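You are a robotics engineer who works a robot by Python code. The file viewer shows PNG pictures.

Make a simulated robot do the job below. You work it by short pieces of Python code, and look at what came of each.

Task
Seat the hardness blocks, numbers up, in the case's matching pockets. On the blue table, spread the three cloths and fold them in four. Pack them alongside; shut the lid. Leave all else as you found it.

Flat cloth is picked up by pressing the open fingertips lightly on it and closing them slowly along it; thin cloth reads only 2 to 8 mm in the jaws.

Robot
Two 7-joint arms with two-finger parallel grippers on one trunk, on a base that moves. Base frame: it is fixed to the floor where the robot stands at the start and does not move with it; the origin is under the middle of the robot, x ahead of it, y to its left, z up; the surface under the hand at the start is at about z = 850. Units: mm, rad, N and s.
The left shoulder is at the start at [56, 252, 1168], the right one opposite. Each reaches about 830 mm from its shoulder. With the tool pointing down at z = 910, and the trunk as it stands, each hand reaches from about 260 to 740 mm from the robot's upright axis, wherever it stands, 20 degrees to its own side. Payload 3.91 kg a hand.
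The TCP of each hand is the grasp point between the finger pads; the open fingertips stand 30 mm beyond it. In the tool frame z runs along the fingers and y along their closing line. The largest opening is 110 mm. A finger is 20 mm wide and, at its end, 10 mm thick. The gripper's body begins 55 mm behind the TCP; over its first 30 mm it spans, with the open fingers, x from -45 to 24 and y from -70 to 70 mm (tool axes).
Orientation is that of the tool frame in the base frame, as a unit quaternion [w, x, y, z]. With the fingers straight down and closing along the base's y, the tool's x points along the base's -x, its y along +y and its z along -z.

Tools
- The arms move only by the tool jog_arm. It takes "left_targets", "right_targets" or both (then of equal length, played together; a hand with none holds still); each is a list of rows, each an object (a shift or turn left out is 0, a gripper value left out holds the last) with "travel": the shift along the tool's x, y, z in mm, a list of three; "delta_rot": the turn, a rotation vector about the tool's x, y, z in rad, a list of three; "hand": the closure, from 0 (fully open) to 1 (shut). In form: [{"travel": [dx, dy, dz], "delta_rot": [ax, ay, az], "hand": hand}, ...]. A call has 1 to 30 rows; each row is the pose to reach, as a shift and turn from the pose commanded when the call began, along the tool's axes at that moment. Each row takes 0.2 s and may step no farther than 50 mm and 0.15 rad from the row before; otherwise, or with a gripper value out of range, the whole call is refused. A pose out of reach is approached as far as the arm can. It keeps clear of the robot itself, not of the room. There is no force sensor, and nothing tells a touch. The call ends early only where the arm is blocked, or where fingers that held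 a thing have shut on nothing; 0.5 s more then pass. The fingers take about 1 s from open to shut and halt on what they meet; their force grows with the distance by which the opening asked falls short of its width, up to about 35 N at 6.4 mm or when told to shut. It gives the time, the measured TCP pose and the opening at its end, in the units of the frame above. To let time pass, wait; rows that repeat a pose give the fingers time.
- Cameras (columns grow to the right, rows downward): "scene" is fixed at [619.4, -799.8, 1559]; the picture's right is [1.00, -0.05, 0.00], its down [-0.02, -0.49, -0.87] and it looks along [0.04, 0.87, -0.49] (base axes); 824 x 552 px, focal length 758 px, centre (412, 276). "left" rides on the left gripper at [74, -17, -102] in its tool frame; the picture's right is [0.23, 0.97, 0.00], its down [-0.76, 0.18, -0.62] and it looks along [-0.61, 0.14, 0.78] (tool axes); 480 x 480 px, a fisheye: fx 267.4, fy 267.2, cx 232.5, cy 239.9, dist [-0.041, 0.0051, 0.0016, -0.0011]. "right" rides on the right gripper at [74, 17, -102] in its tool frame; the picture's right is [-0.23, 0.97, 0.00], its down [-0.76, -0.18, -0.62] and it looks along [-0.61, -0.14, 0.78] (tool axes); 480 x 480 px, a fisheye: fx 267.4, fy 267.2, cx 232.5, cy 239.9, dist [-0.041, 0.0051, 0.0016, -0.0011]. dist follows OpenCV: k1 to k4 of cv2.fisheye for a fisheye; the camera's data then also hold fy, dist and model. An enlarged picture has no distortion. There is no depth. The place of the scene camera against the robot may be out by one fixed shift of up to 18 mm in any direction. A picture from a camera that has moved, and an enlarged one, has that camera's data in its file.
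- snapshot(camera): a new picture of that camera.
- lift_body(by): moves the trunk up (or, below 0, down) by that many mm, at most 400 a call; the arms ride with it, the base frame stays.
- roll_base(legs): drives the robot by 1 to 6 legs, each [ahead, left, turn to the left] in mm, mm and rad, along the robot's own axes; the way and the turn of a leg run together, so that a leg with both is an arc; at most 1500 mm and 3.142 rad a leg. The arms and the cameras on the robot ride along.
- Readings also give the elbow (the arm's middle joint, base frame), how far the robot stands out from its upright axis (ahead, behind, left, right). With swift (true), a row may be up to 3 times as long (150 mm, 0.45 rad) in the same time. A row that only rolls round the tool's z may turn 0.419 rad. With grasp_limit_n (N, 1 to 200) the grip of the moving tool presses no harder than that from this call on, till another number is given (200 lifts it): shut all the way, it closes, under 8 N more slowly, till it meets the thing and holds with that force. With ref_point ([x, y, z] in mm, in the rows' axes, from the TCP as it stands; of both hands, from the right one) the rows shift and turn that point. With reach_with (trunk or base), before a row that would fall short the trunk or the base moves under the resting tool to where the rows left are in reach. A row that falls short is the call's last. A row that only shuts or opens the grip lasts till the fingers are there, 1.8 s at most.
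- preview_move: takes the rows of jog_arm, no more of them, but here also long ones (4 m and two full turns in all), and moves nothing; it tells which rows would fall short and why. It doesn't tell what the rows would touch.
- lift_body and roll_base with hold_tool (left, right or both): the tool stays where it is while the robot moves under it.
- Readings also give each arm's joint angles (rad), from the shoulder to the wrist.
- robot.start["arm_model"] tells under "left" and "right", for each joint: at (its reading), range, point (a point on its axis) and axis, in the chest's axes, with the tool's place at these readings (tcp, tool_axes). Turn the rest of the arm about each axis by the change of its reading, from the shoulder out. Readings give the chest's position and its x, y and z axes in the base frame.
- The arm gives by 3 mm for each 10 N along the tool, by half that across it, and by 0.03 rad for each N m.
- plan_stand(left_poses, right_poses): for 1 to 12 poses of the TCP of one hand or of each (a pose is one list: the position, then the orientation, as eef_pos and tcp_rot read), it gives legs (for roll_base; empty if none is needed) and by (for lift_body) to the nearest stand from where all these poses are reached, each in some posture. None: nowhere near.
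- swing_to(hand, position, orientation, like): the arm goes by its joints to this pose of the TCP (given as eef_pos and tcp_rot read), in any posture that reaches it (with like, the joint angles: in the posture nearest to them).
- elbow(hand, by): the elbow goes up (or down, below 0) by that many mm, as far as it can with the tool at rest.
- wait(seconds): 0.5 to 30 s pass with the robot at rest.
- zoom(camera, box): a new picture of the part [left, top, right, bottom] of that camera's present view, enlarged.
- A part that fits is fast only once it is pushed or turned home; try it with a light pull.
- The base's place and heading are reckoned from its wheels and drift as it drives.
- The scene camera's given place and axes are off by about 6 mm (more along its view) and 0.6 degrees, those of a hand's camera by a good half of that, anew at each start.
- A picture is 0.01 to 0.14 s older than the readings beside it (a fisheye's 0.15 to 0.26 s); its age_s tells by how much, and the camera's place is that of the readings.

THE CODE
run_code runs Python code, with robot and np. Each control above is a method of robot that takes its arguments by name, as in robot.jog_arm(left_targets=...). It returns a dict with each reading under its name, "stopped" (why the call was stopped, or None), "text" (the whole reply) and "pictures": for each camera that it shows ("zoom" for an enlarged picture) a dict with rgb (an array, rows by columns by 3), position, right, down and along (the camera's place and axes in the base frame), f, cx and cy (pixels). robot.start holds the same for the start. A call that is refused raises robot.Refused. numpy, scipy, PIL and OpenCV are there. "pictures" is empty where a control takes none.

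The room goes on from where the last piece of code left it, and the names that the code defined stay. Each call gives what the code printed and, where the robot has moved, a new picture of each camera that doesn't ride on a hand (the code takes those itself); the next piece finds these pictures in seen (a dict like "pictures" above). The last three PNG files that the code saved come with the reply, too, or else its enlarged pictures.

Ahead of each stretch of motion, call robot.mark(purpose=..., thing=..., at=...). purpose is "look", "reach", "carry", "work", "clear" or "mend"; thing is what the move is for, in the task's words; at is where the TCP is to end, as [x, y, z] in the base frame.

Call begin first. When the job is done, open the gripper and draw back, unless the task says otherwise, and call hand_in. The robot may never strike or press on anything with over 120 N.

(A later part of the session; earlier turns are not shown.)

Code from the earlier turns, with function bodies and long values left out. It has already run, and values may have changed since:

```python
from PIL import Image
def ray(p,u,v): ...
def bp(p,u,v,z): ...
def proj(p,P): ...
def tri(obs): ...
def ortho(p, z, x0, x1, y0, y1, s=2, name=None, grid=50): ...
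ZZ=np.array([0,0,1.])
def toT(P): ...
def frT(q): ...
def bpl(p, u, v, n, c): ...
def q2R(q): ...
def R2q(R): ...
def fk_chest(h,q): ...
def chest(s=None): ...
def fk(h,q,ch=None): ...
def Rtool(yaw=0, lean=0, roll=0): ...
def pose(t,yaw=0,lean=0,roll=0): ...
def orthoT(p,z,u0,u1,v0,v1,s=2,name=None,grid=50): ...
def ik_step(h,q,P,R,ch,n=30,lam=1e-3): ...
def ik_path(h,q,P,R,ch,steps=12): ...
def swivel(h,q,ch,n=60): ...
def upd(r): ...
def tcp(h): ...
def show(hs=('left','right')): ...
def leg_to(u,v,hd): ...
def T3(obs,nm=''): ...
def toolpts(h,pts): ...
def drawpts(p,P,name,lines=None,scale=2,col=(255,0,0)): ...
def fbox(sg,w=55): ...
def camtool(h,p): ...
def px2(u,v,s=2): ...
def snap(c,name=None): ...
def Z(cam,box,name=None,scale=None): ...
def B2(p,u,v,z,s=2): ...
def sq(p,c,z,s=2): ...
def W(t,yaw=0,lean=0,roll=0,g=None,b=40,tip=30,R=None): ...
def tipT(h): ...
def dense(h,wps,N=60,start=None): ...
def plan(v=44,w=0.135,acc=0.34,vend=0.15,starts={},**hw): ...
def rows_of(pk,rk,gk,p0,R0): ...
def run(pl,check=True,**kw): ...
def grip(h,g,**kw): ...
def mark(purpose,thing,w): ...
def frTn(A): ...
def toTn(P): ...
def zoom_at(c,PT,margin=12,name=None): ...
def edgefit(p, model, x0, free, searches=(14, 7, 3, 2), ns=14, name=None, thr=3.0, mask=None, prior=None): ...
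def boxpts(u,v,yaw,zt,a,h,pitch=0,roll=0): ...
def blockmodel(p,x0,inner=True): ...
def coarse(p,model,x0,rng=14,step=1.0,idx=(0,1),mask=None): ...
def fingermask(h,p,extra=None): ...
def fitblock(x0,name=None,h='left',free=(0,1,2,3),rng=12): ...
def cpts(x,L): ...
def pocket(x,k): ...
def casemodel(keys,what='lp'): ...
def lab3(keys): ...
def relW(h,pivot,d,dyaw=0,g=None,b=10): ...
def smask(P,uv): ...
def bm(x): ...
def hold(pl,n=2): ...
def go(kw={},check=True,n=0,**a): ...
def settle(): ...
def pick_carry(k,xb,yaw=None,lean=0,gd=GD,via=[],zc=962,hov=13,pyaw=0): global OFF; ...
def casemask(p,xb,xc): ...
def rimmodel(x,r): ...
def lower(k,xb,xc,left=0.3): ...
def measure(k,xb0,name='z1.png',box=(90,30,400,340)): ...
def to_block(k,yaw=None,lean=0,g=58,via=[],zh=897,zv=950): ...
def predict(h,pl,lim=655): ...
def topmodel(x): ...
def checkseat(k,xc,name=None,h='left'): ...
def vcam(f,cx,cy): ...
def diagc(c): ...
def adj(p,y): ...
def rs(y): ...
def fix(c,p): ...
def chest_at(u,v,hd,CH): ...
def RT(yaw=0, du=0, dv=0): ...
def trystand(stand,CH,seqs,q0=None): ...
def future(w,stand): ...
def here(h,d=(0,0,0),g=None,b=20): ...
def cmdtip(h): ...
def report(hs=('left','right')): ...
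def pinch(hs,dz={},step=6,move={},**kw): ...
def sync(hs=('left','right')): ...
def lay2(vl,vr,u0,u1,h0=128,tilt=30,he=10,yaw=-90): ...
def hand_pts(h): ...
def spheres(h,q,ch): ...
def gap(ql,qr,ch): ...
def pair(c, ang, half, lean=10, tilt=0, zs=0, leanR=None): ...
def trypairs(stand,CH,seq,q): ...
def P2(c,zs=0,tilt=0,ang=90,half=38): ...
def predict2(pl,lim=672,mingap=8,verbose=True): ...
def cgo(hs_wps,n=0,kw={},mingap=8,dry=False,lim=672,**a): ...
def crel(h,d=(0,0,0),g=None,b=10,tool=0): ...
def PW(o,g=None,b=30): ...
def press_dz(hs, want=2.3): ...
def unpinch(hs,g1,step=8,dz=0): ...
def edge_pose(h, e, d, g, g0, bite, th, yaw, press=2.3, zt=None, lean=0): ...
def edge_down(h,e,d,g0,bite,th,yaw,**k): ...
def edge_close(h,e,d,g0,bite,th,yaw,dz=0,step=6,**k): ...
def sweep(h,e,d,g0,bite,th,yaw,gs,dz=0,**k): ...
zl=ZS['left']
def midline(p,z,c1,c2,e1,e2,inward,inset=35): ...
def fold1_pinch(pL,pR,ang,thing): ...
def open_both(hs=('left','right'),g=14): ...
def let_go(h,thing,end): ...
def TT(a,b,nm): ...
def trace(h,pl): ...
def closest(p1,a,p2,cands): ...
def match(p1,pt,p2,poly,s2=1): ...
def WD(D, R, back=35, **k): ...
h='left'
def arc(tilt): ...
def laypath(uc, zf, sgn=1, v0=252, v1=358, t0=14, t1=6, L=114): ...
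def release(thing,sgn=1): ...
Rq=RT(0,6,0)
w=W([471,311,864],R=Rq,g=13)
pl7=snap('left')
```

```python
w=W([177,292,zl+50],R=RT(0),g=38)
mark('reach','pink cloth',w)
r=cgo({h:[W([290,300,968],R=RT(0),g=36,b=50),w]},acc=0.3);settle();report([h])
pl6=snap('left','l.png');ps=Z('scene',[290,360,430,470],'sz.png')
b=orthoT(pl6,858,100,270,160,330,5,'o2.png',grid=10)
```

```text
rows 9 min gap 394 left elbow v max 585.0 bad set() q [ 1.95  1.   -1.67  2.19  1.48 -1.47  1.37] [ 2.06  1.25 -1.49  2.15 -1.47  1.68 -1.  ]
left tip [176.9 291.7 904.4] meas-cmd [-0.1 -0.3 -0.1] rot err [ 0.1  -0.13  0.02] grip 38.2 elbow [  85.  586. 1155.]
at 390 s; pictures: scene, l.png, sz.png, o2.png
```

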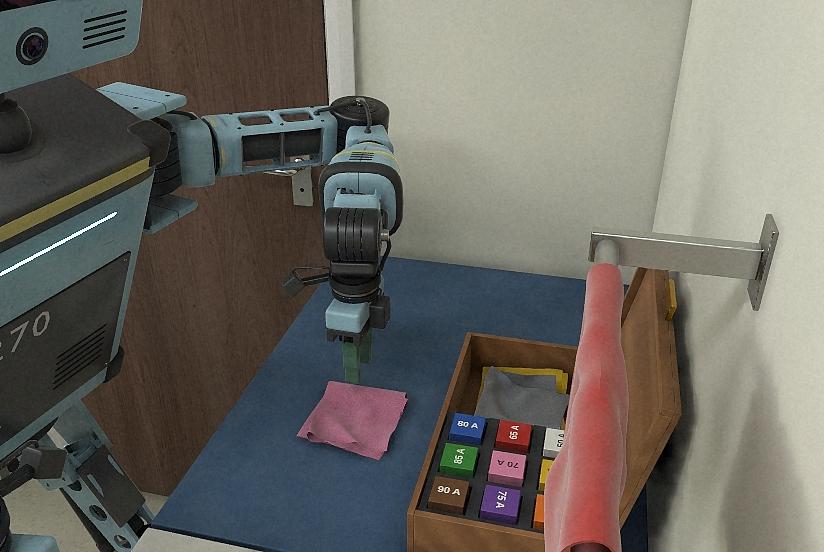

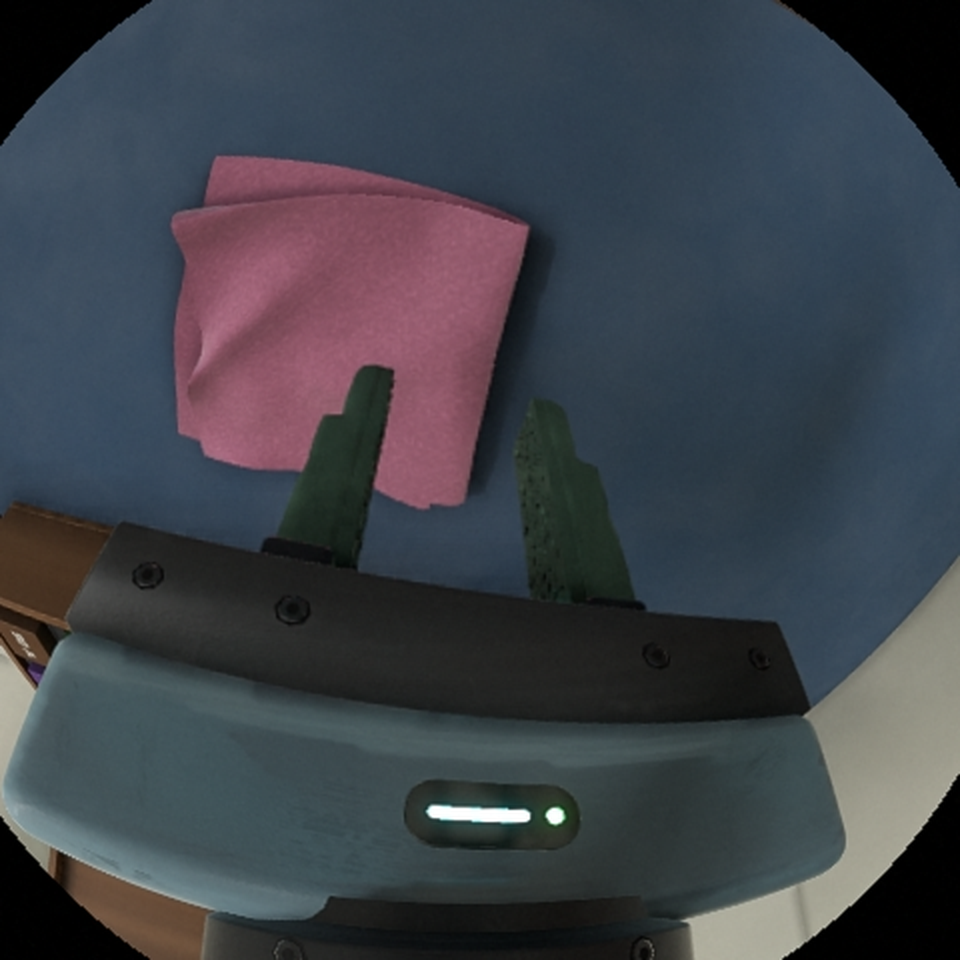

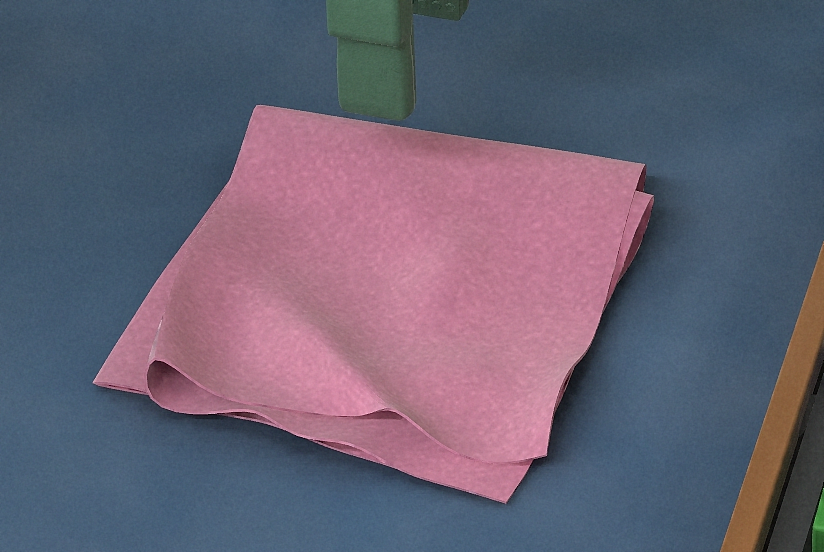

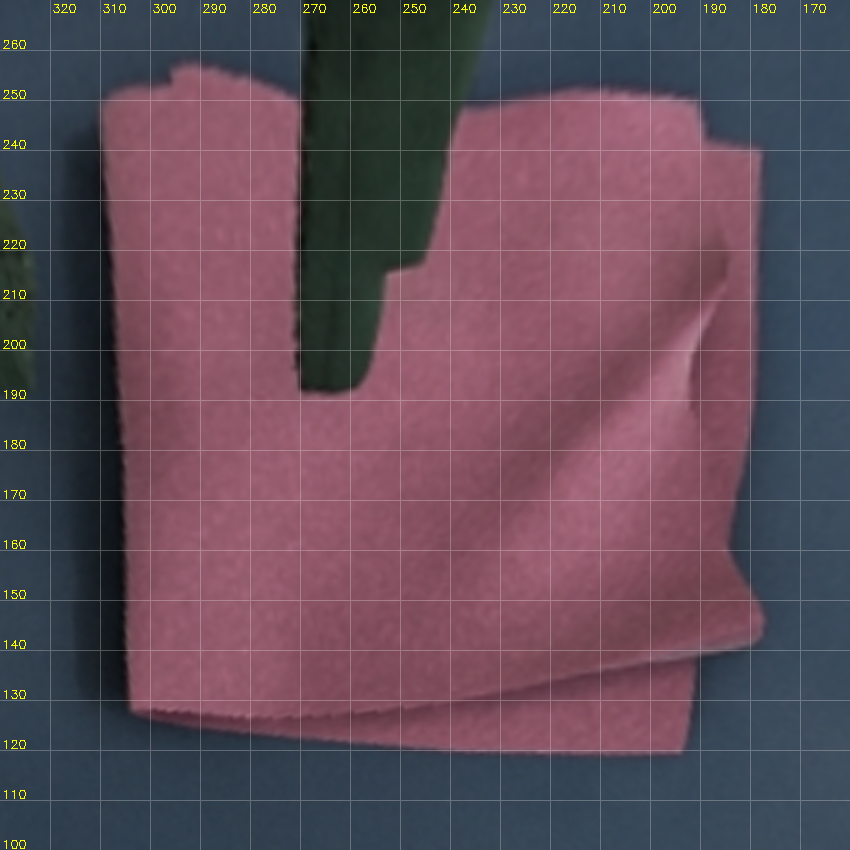

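```python
e=np.array([179,305.5]);d=(0,-1);EA=(h,e,d,37,30,1.3,0)
w=edge_pose(h,e,d,37,37,30,1.3,0,press=2.5)
mark('reach','pink cloth',w)
r=cgo({h:[dict(w,p=w['p']+24*ZZ,b=6),w]},v=18,vend=0.08,acc=0.25,n=1);report([h])
dz=press_dz([h],3.8)[h];print(dz)
mark('work','pink cloth',edge_pose(h,e,d,4,37,30,1.3,0))
r=sweep(*EA,gs=[33,29,25,21,17,17],press=2.5,dz=dz)
pz5=Z('left',[140,110,340,310],'lz.png');ps=Z('scene',[300,355,420,445],'sz.png')
```

```text
rows 7 min gap 394 left elbow v max 590.0 bad set() q [ 1.83  1.   -1.71  2.15  1.36 -1.36  1.34] [ 2.06  1.25 -1.49  2.15 -1.47  1.68 -1.  ]
left tip [179.2 293.6 854.5] meas-cmd [ 0.2 -0.4  2.9] rot err [-0.09 -0.29  0.03] grip 37.9 elbow [  82.  588. 1137.]
-0.8826654430509278
left tip [179.7 285.2 854.6] meas-cmd [0.7 1.2 4.1] rot err [ 0.12 -0.13  0.03] grip 16.6 elbow [  85.  584. 1135.]
at 393 s; pictures: scene, lz.png, sz.png
```

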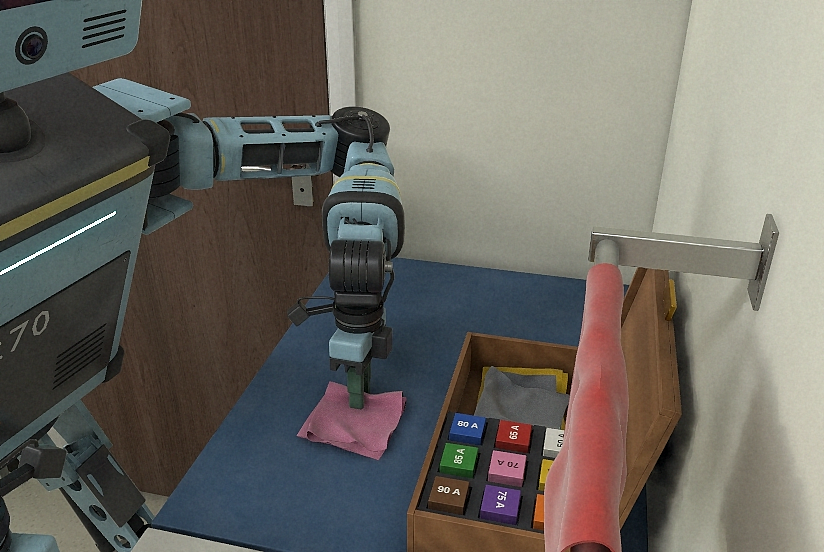

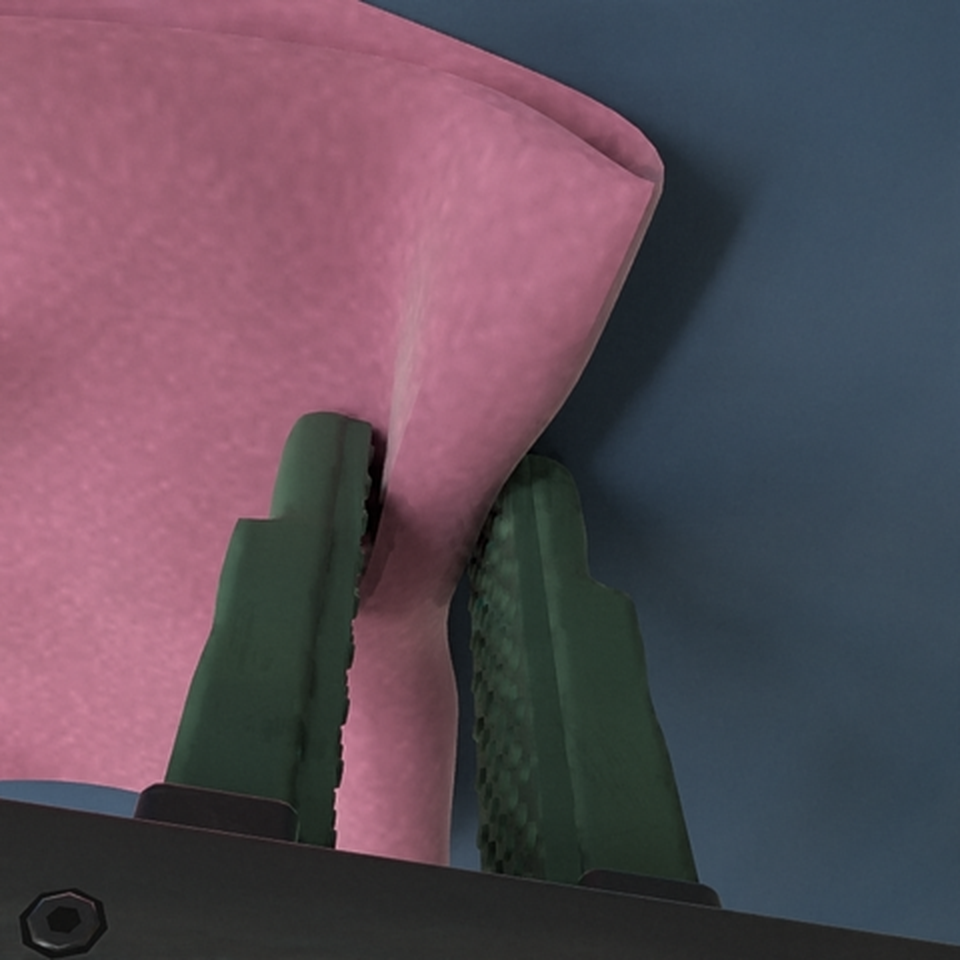

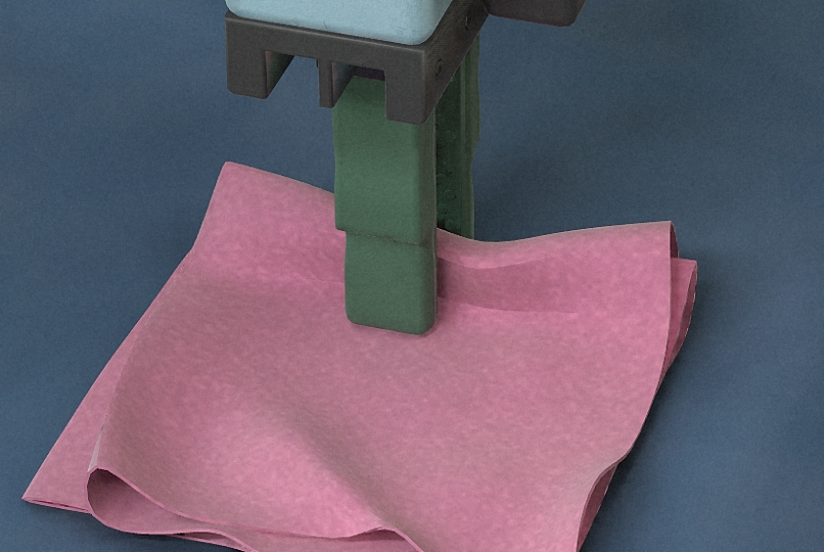

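```python
r=sweep(*EA,gs=[12,0,0],press=1.8,dz=dz)
mark('carry','pink cloth',W([410,356,895],R=RT(0)))
r=cgo({h:[W([179,277,zl+12],R=RT(0),b=6),W([179,256,zl+62],R=RT(0,0,-4),b=25),W([182,243,1000],R=RT(0,0,-6))]},v=24);settle();report([h])
pz5=snap('left','l.png');ps=Z('scene',[270,280,440,450],'sz.png')
```

```text
left tip [180.2 280.  854.6] meas-cmd [1.2 2.5 3.8] rot err [-0.4  -0.52  0.04] grip 2.5 elbow [  90.  579. 1134.]
rows 9 min gap 369 left elbow v max 573.0 bad set() q [ 2.08  0.91 -1.52  2.14  1.71 -1.54  1.41] [ 2.05  1.25 -1.49  2.15 -1.47  1.68 -1.  ]
left tip [ 182.   242.8 1000. ] meas-cmd [-0.  -0.2 -0. ] rot err [-0.18  0.17  0.03] grip 2.5 elbow [ 104.  562. 1192.]
at 397 s; pictures: scene, l.png, sz.png
```

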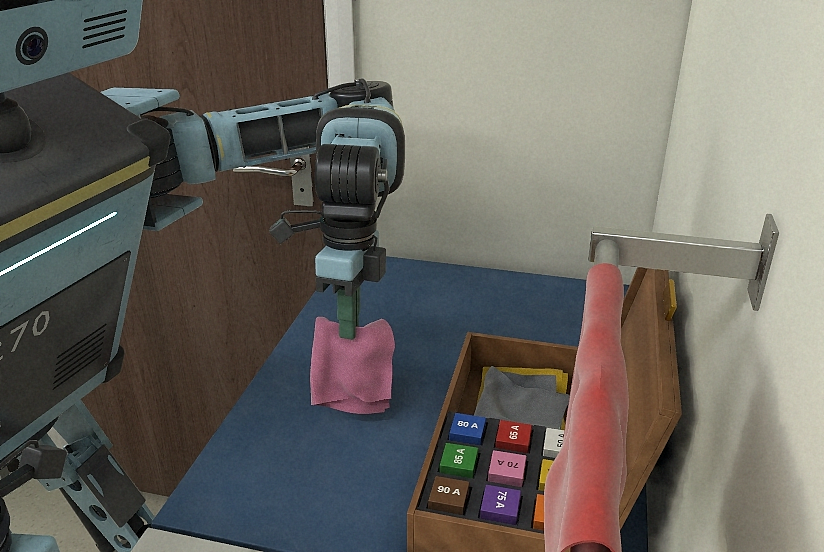

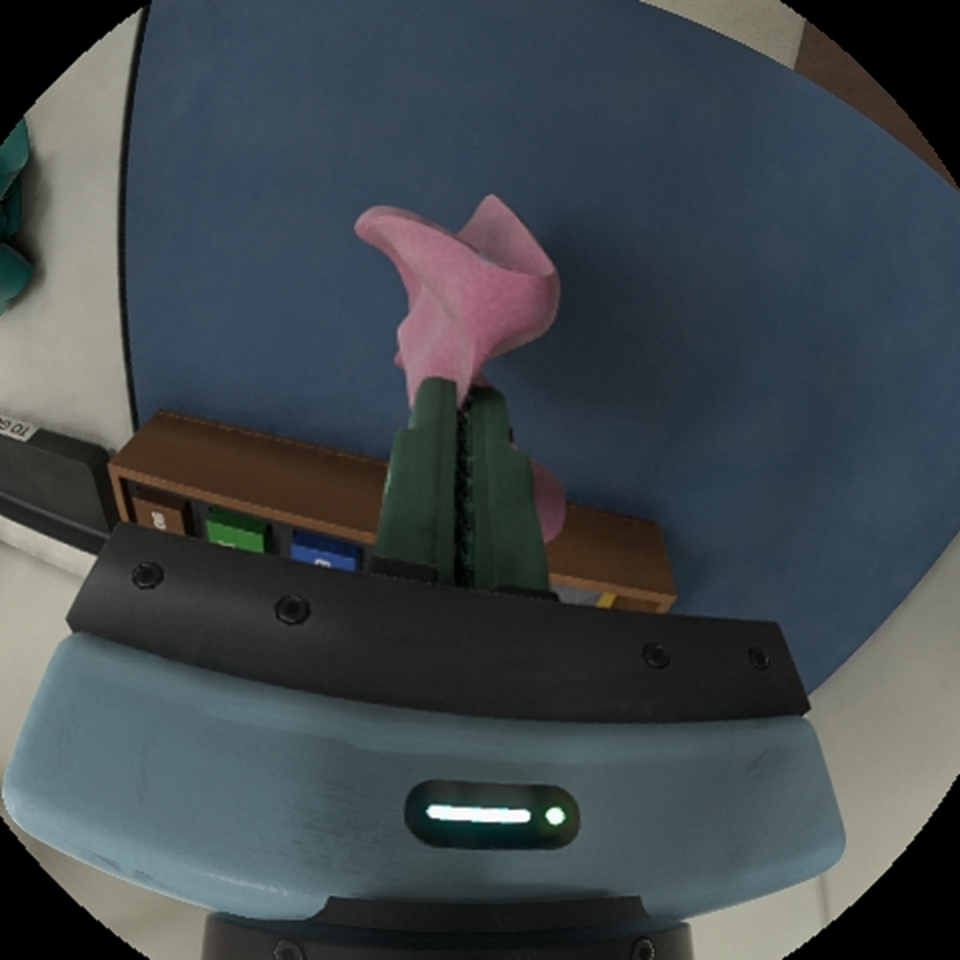

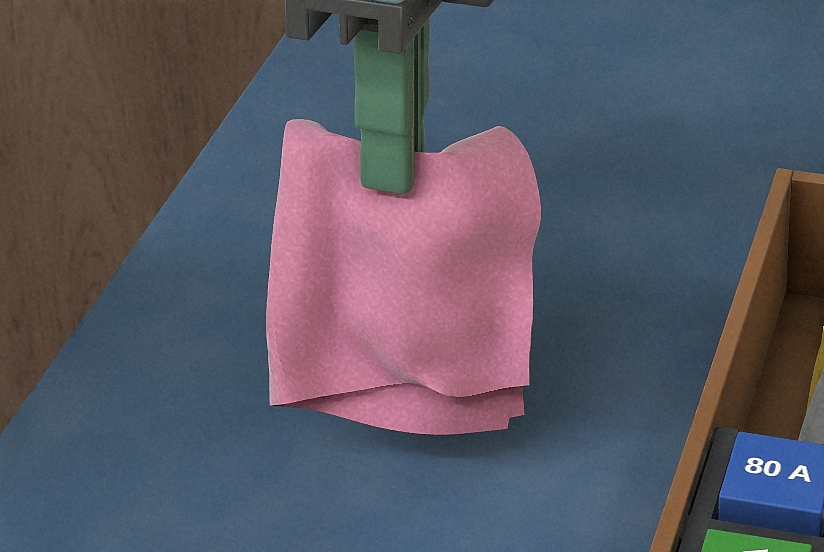

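```python
print(B2(pz5,491,196,887).round(),B2(pz5,358,228,900).round(),[toT(bp(ps,*q,z)).round() for q,z in[((507,429),885),((523,415),890),((528,385),905),((270,404),900)]])
P=[([215,243,1066],2,-7,35),([405,252,1068],5,-11,22),([406,244,1030],4,-15,10),([406,241,1005],3,-16,12),([406,282,992],2,-15,22),([406,327,954],2,-12,22),([406,352,916],2,-9,12),([406,358,894],2,-6,5)]
wps=[W(t,R=RT(0,du,dv),b=b) for t,du,dv,b in P]
mark('carry','pink cloth',wps[-1])
r=cgo({h:wps[:2]},v=32,vend=0.3)
ps0=Z('scene',[420,220,640,440],'sz0.png')
r=cgo({h:wps[2:]},v=20);settle();report([h])
pl6=snap('left','l.png');ps=Z('scene',[440,300,600,440],'sz.png')
```

```text
[134. 234. 887.] [159. 181. 900.] [array([232., 234., 885.]), array([238., 238., 890.]), array([240., 240., 905.]), array([138., 206., 900.])]
rows 10 min gap 370 left elbow v max 562.0 bad set() q [ 2.13  0.62 -1.47  1.19  1.69 -1.6   0.77] [ 2.05  1.25 -1.49  2.15 -1.47  1.68 -1.  ]
rows 14 min gap 394 left elbow v max 530.0 bad set() q [ 1.89  0.78 -1.57  1.2   1.6  -1.39  0.58] [ 2.06  1.25 -1.49  2.15 -1.47  1.68 -1.  ]
left tip [406.3 357.9 894.1] meas-cmd [ 0.3 -0.1  0.1] rot err [-0.25  0.1   0.06] grip 2.5 elbow [ 128.  525. 1142.]
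at 403 s; pictures: scene, sz0.png, l.png, sz.png
```

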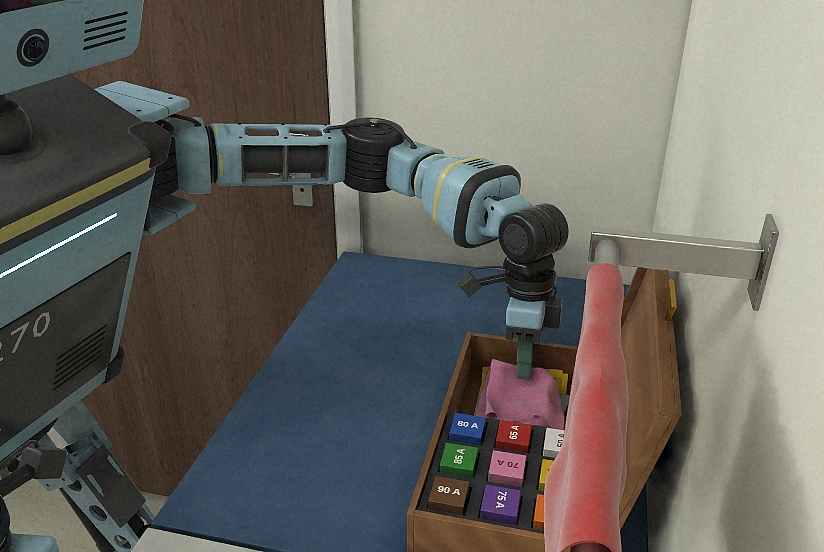

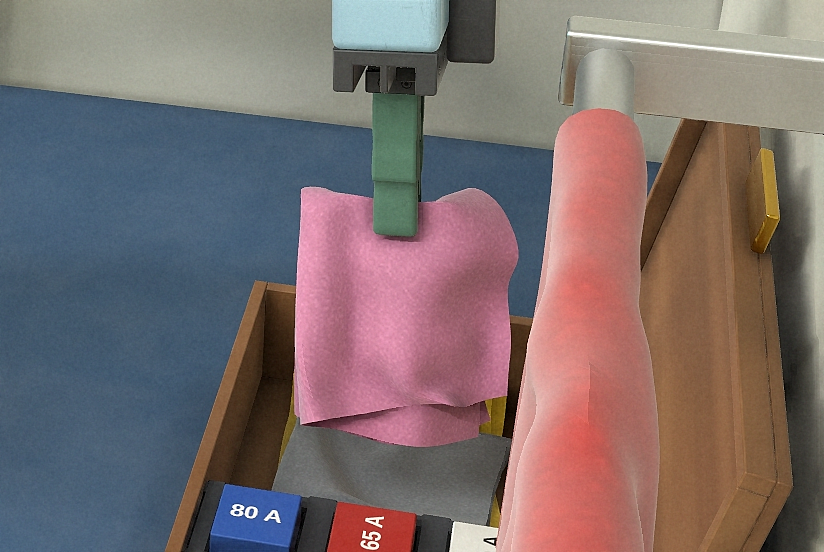

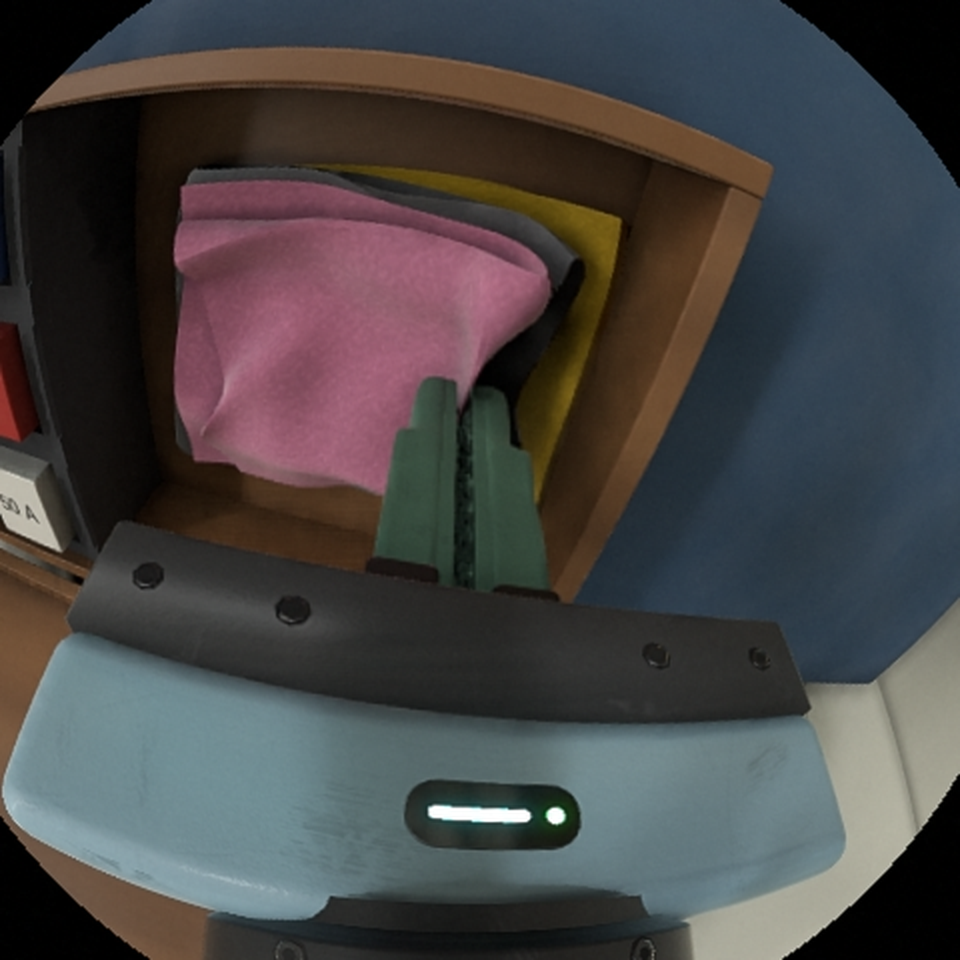

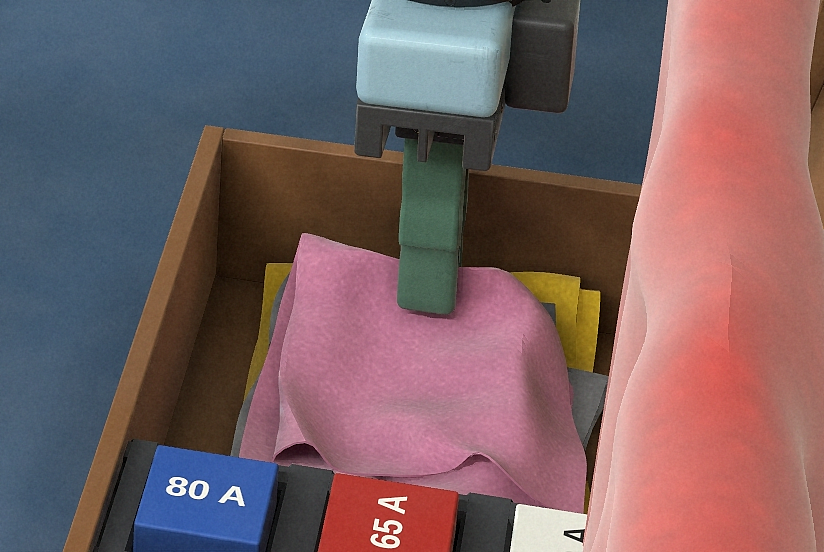

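```python
release('pink cloth')
w=W([450,305,1000],R=RT(0,8,0),g=40)
mark('clear','pink cloth',w)
r=cgo({h:[W([406,356,935],R=RT(0,2,-5),g=18,b=14),w]},v=30,acc=0.28);settle();report([h])
pl7=snap('left','l.png');pz7=Z('left',[140,50,320,230],'lz.png')
b=orthoT(pl7,882,320,510,215,400,5,None,grid=10)
ps=Z('scene',[460,340,590,440],'sz.png')
```

```text
rows 8 min gap 394 left elbow v max 526.0 bad set() q [ 2.07  0.57 -1.57  1.04  1.53 -1.53  0.64] [ 2.06  1.25 -1.49  2.15 -1.47  1.68 -1.  ]
left tip [450.4 305.4 999.5] meas-cmd [ 0.4  0.4 -0.5] rot err [ 0.19 -0.03 -0.07] grip 38.4 elbow [ 155.  464. 1193.]
at 412 s; pictures: scene, l.png, lz.png, sz.png
```

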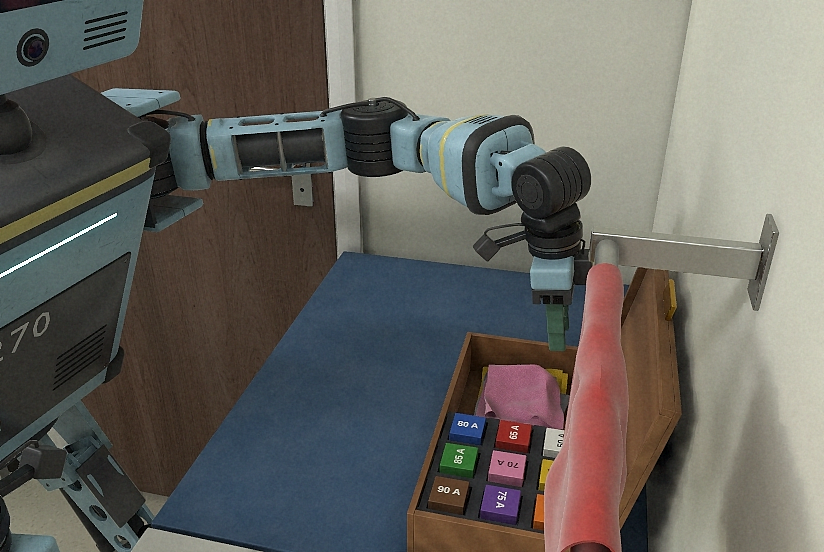

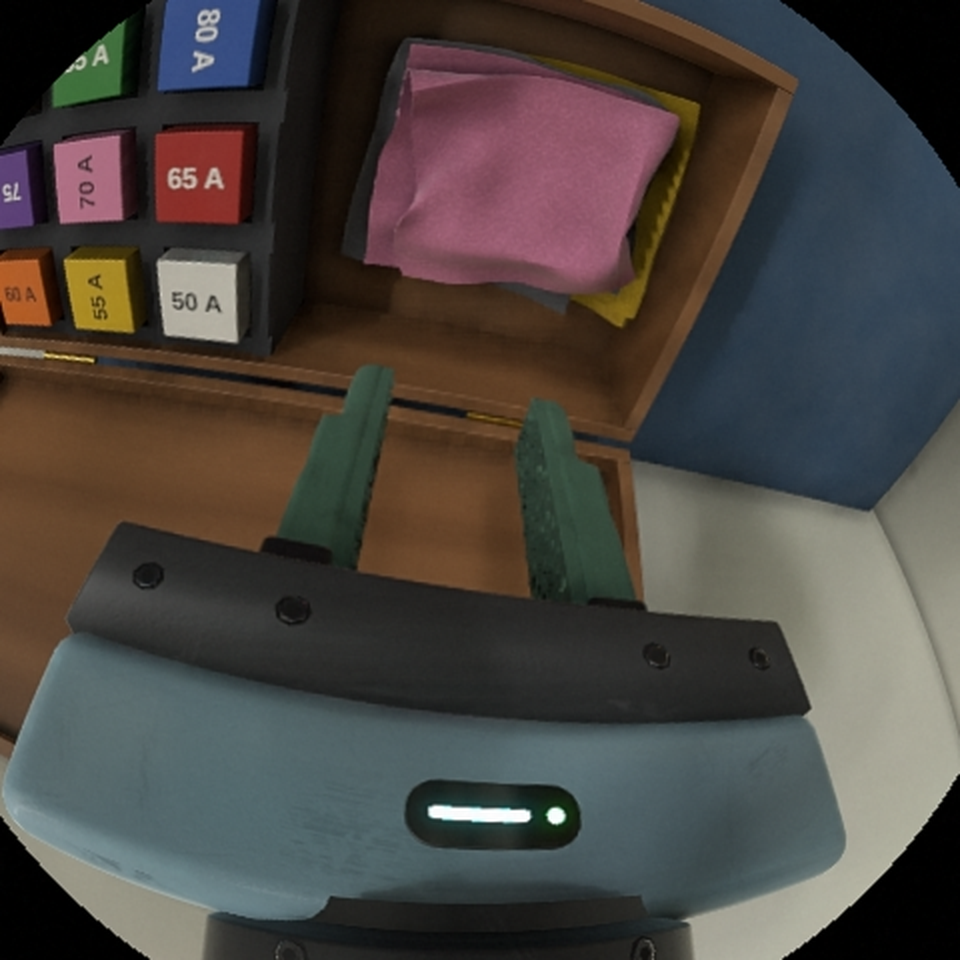

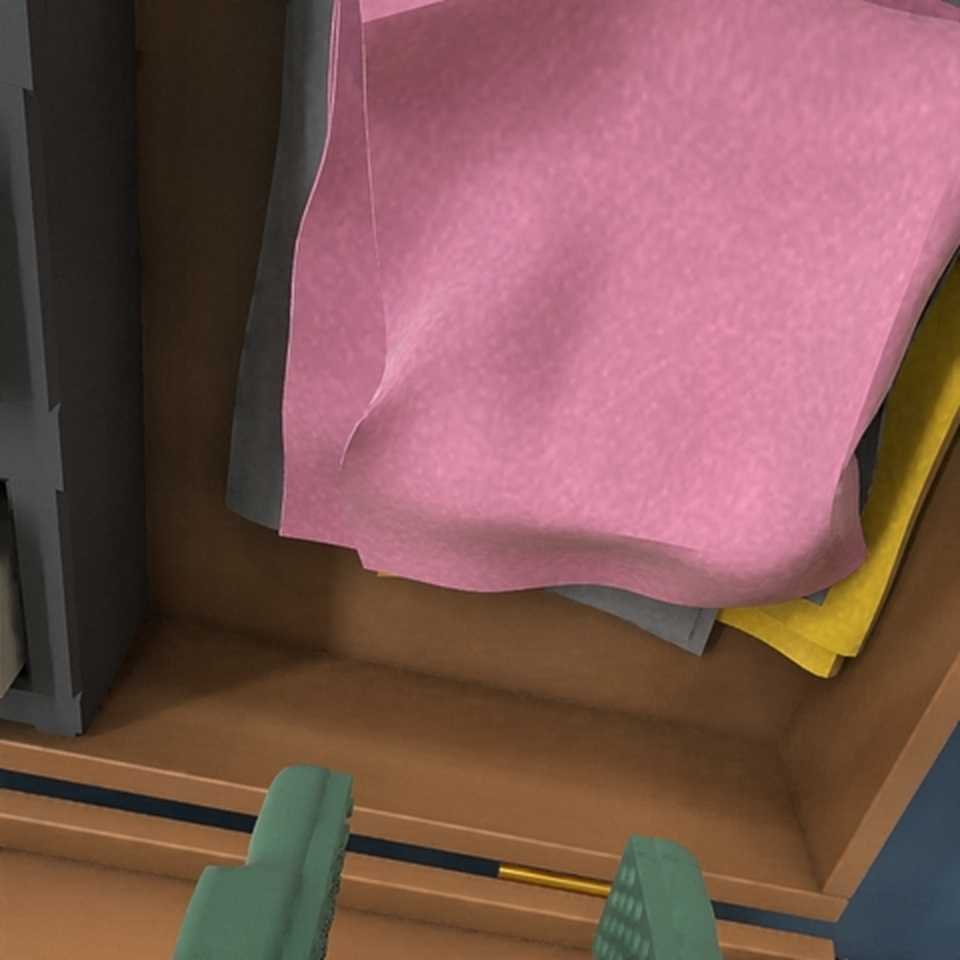

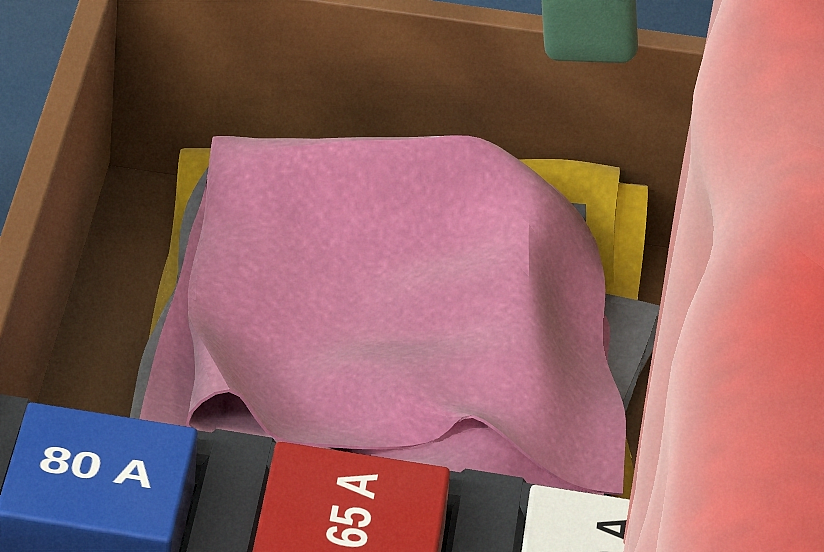

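```python
Image.fromarray(b).save('o2.png')
pz8=Z('left',[250,90,340,180],'lz.png');ps8=Z('scene',[515,355,575,415],'sz.png')
for nm,a,c in [('pivot',(679,113),(213,137)),('top far corner',(401,272),(622,492)),('N',(407,72),(190,415)),('yellow pivot',(699,104),(180,149)),('grey bottom corner',(563,311),(657,307))]:
    T3([(pl7,*px2(*a,2)),(ps,*c)],nm)
```

```text
pivot [352.6 372.1 890.3] [1. 1.]
top far corner [471.  275.2 873.4] [0.9 0.9]
N [367.2 260.3 887.5] [0.7 0.7]
yellow pivot [343.1 384.5 875.7] [0.2 0.2]
grey bottom corner [474.9 361.7 865.7] [0.1 0.1]
at 412 s; pictures: o2.png, lz.png, sz.png
```

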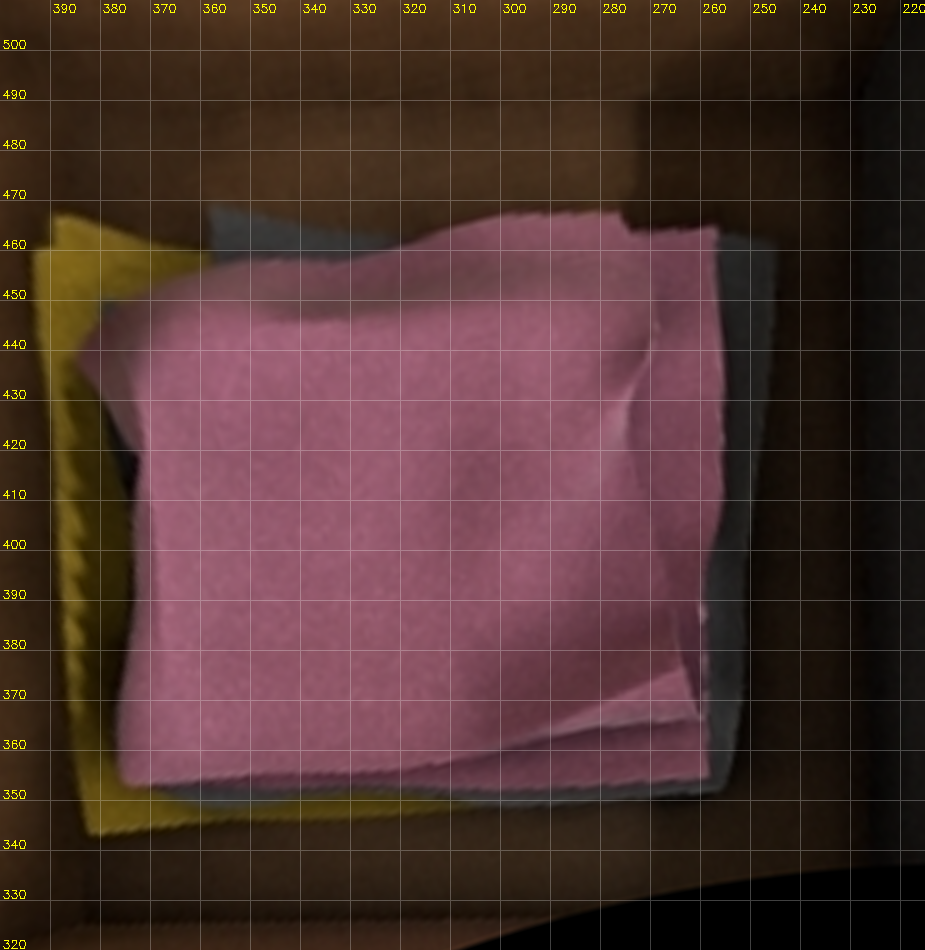

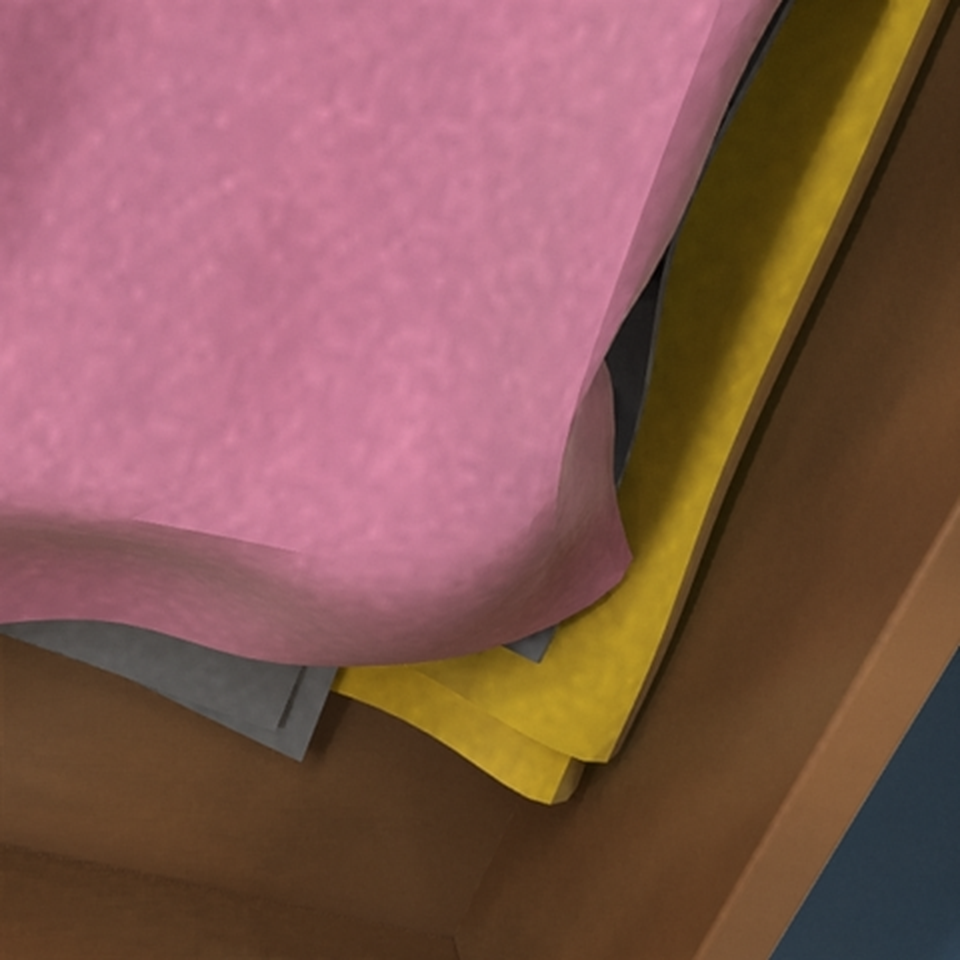

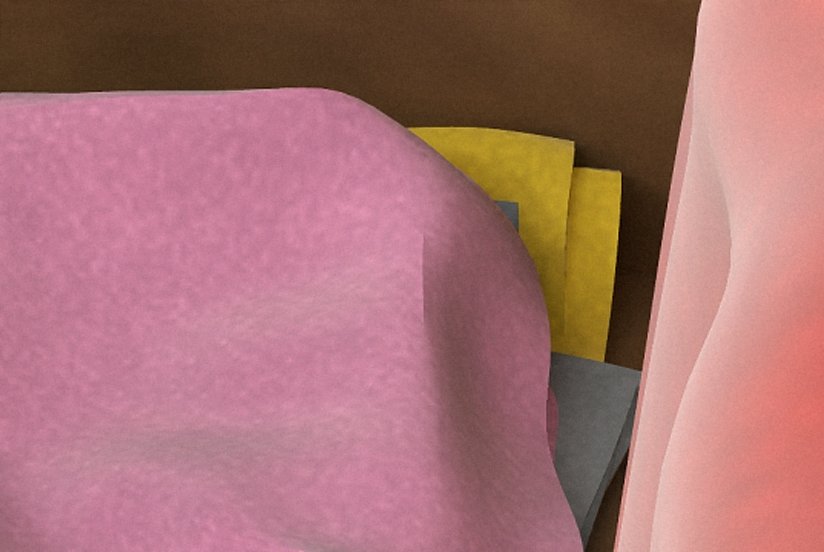

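```python
Rq=RT(0,3,0)
w=W([414,353,876],R=Rq,g=13)
mark('work','pink cloth',w)
r=cgo({h:[W([417,352,925],R=Rq,g=13,b=16),W([416,353,900],R=Rq,g=13,b=6),w]},v=22,vend=0.08,acc=0.25,n=1);settle();report([h])
pl8=snap('left','l.png');ps=Z('scene',[460,340,590,440],'sz.png')
```

```text
rows 10 min gap 394 left elbow v max 507.0 bad set() q [ 1.88  0.71 -1.62  1.16  1.51 -1.39  0.63] [ 2.06  1.25 -1.49  2.15 -1.47  1.68 -1.  ]
left tip [414.2 353.3 875.8] meas-cmd [ 0.2  0.3 -0.2] rot err [-0.12 -0.11  0.02] grip 12.4 elbow [ 138.  506. 1138.]
at 415 s; pictures: scene, l.png, sz.png
```

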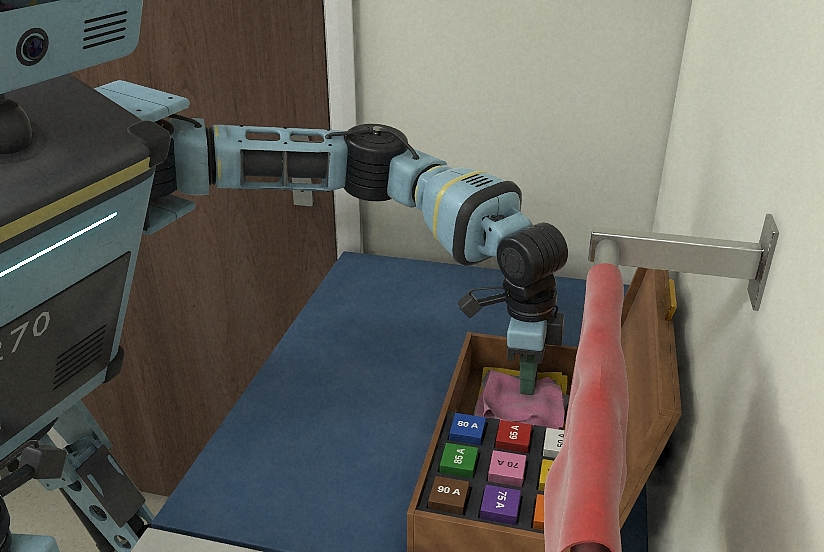

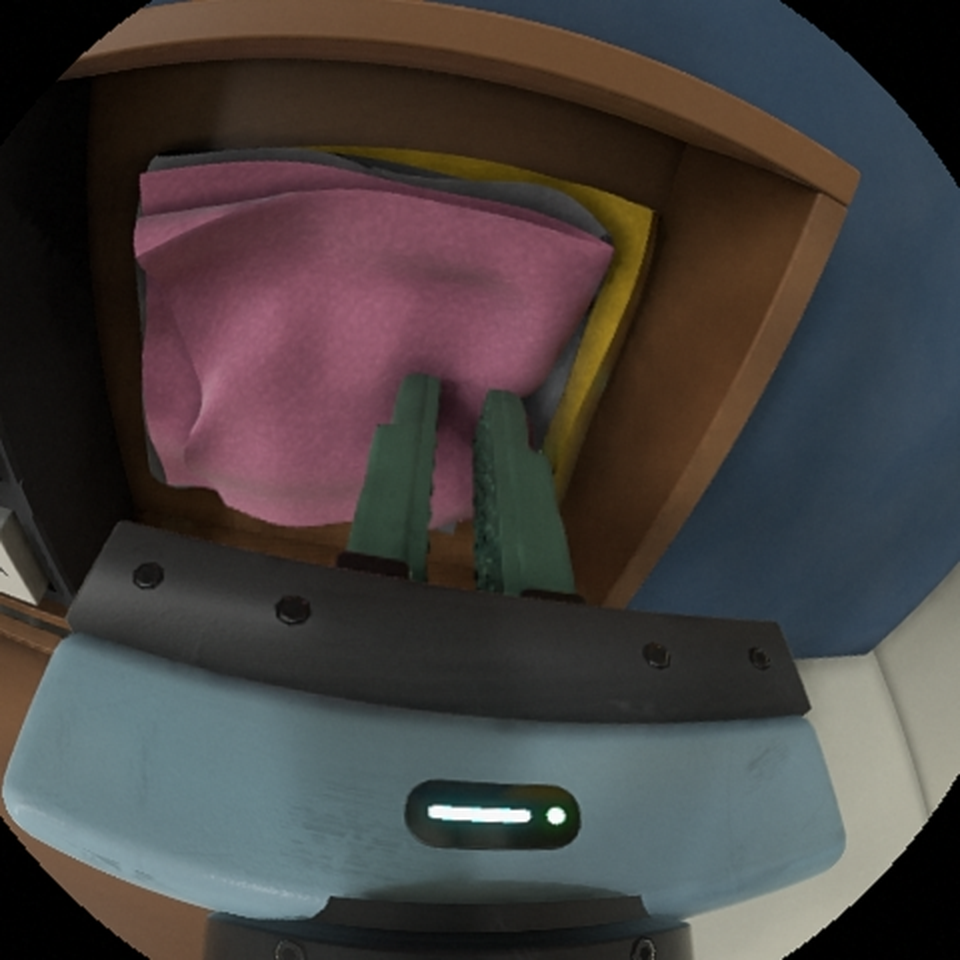

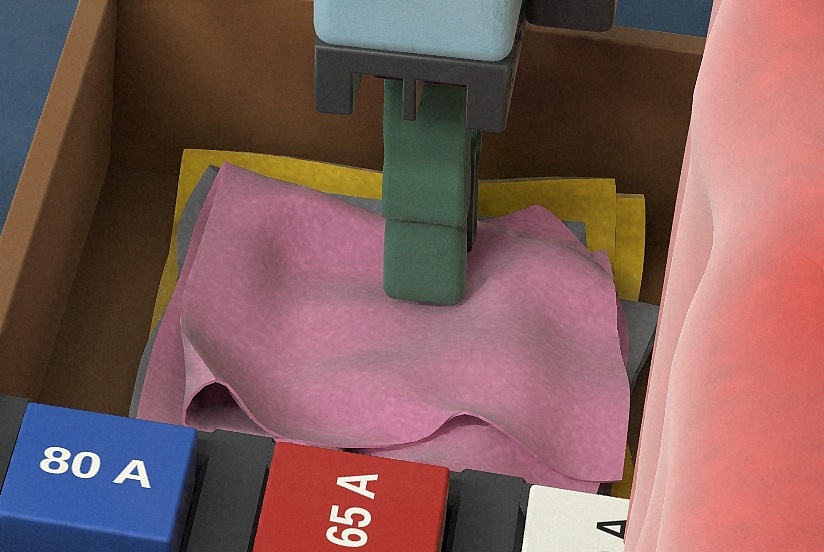

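```python
w=W([452,285,1010],R=RT(0,22,0),g=50)
mark('reach','lid',W([540,220,1125],R=Rtool(0,50)))
r=cgo({h:[W([414,352,925],R=Rq,g=13,b=18),w]},v=32,acc=0.3);settle();report([h])
pl9=snap('left','l.png')
b=orthoT(pl9,882,320,510,215,400,5,'o2.png',grid=10)
ps=Z('scene',[460,340,590,440],'sz.png')
```

```text
rows 8 min gap 394 left elbow v max 509.0 bad set() q [ 2.08  0.67 -1.58  1.34  1.34 -1.38  0.86] [ 2.06  1.25 -1.49  2.15 -1.47  1.68 -1.  ]
left tip [ 451.7  285.1 1009.8] meas-cmd [-0.3  0.1 -0.2] rot err [-0.18 -0.12 -0.09] grip 50.2 elbow [ 144.  495. 1192.]
at 417 s; pictures: scene, l.png, o2.png, sz.png
```

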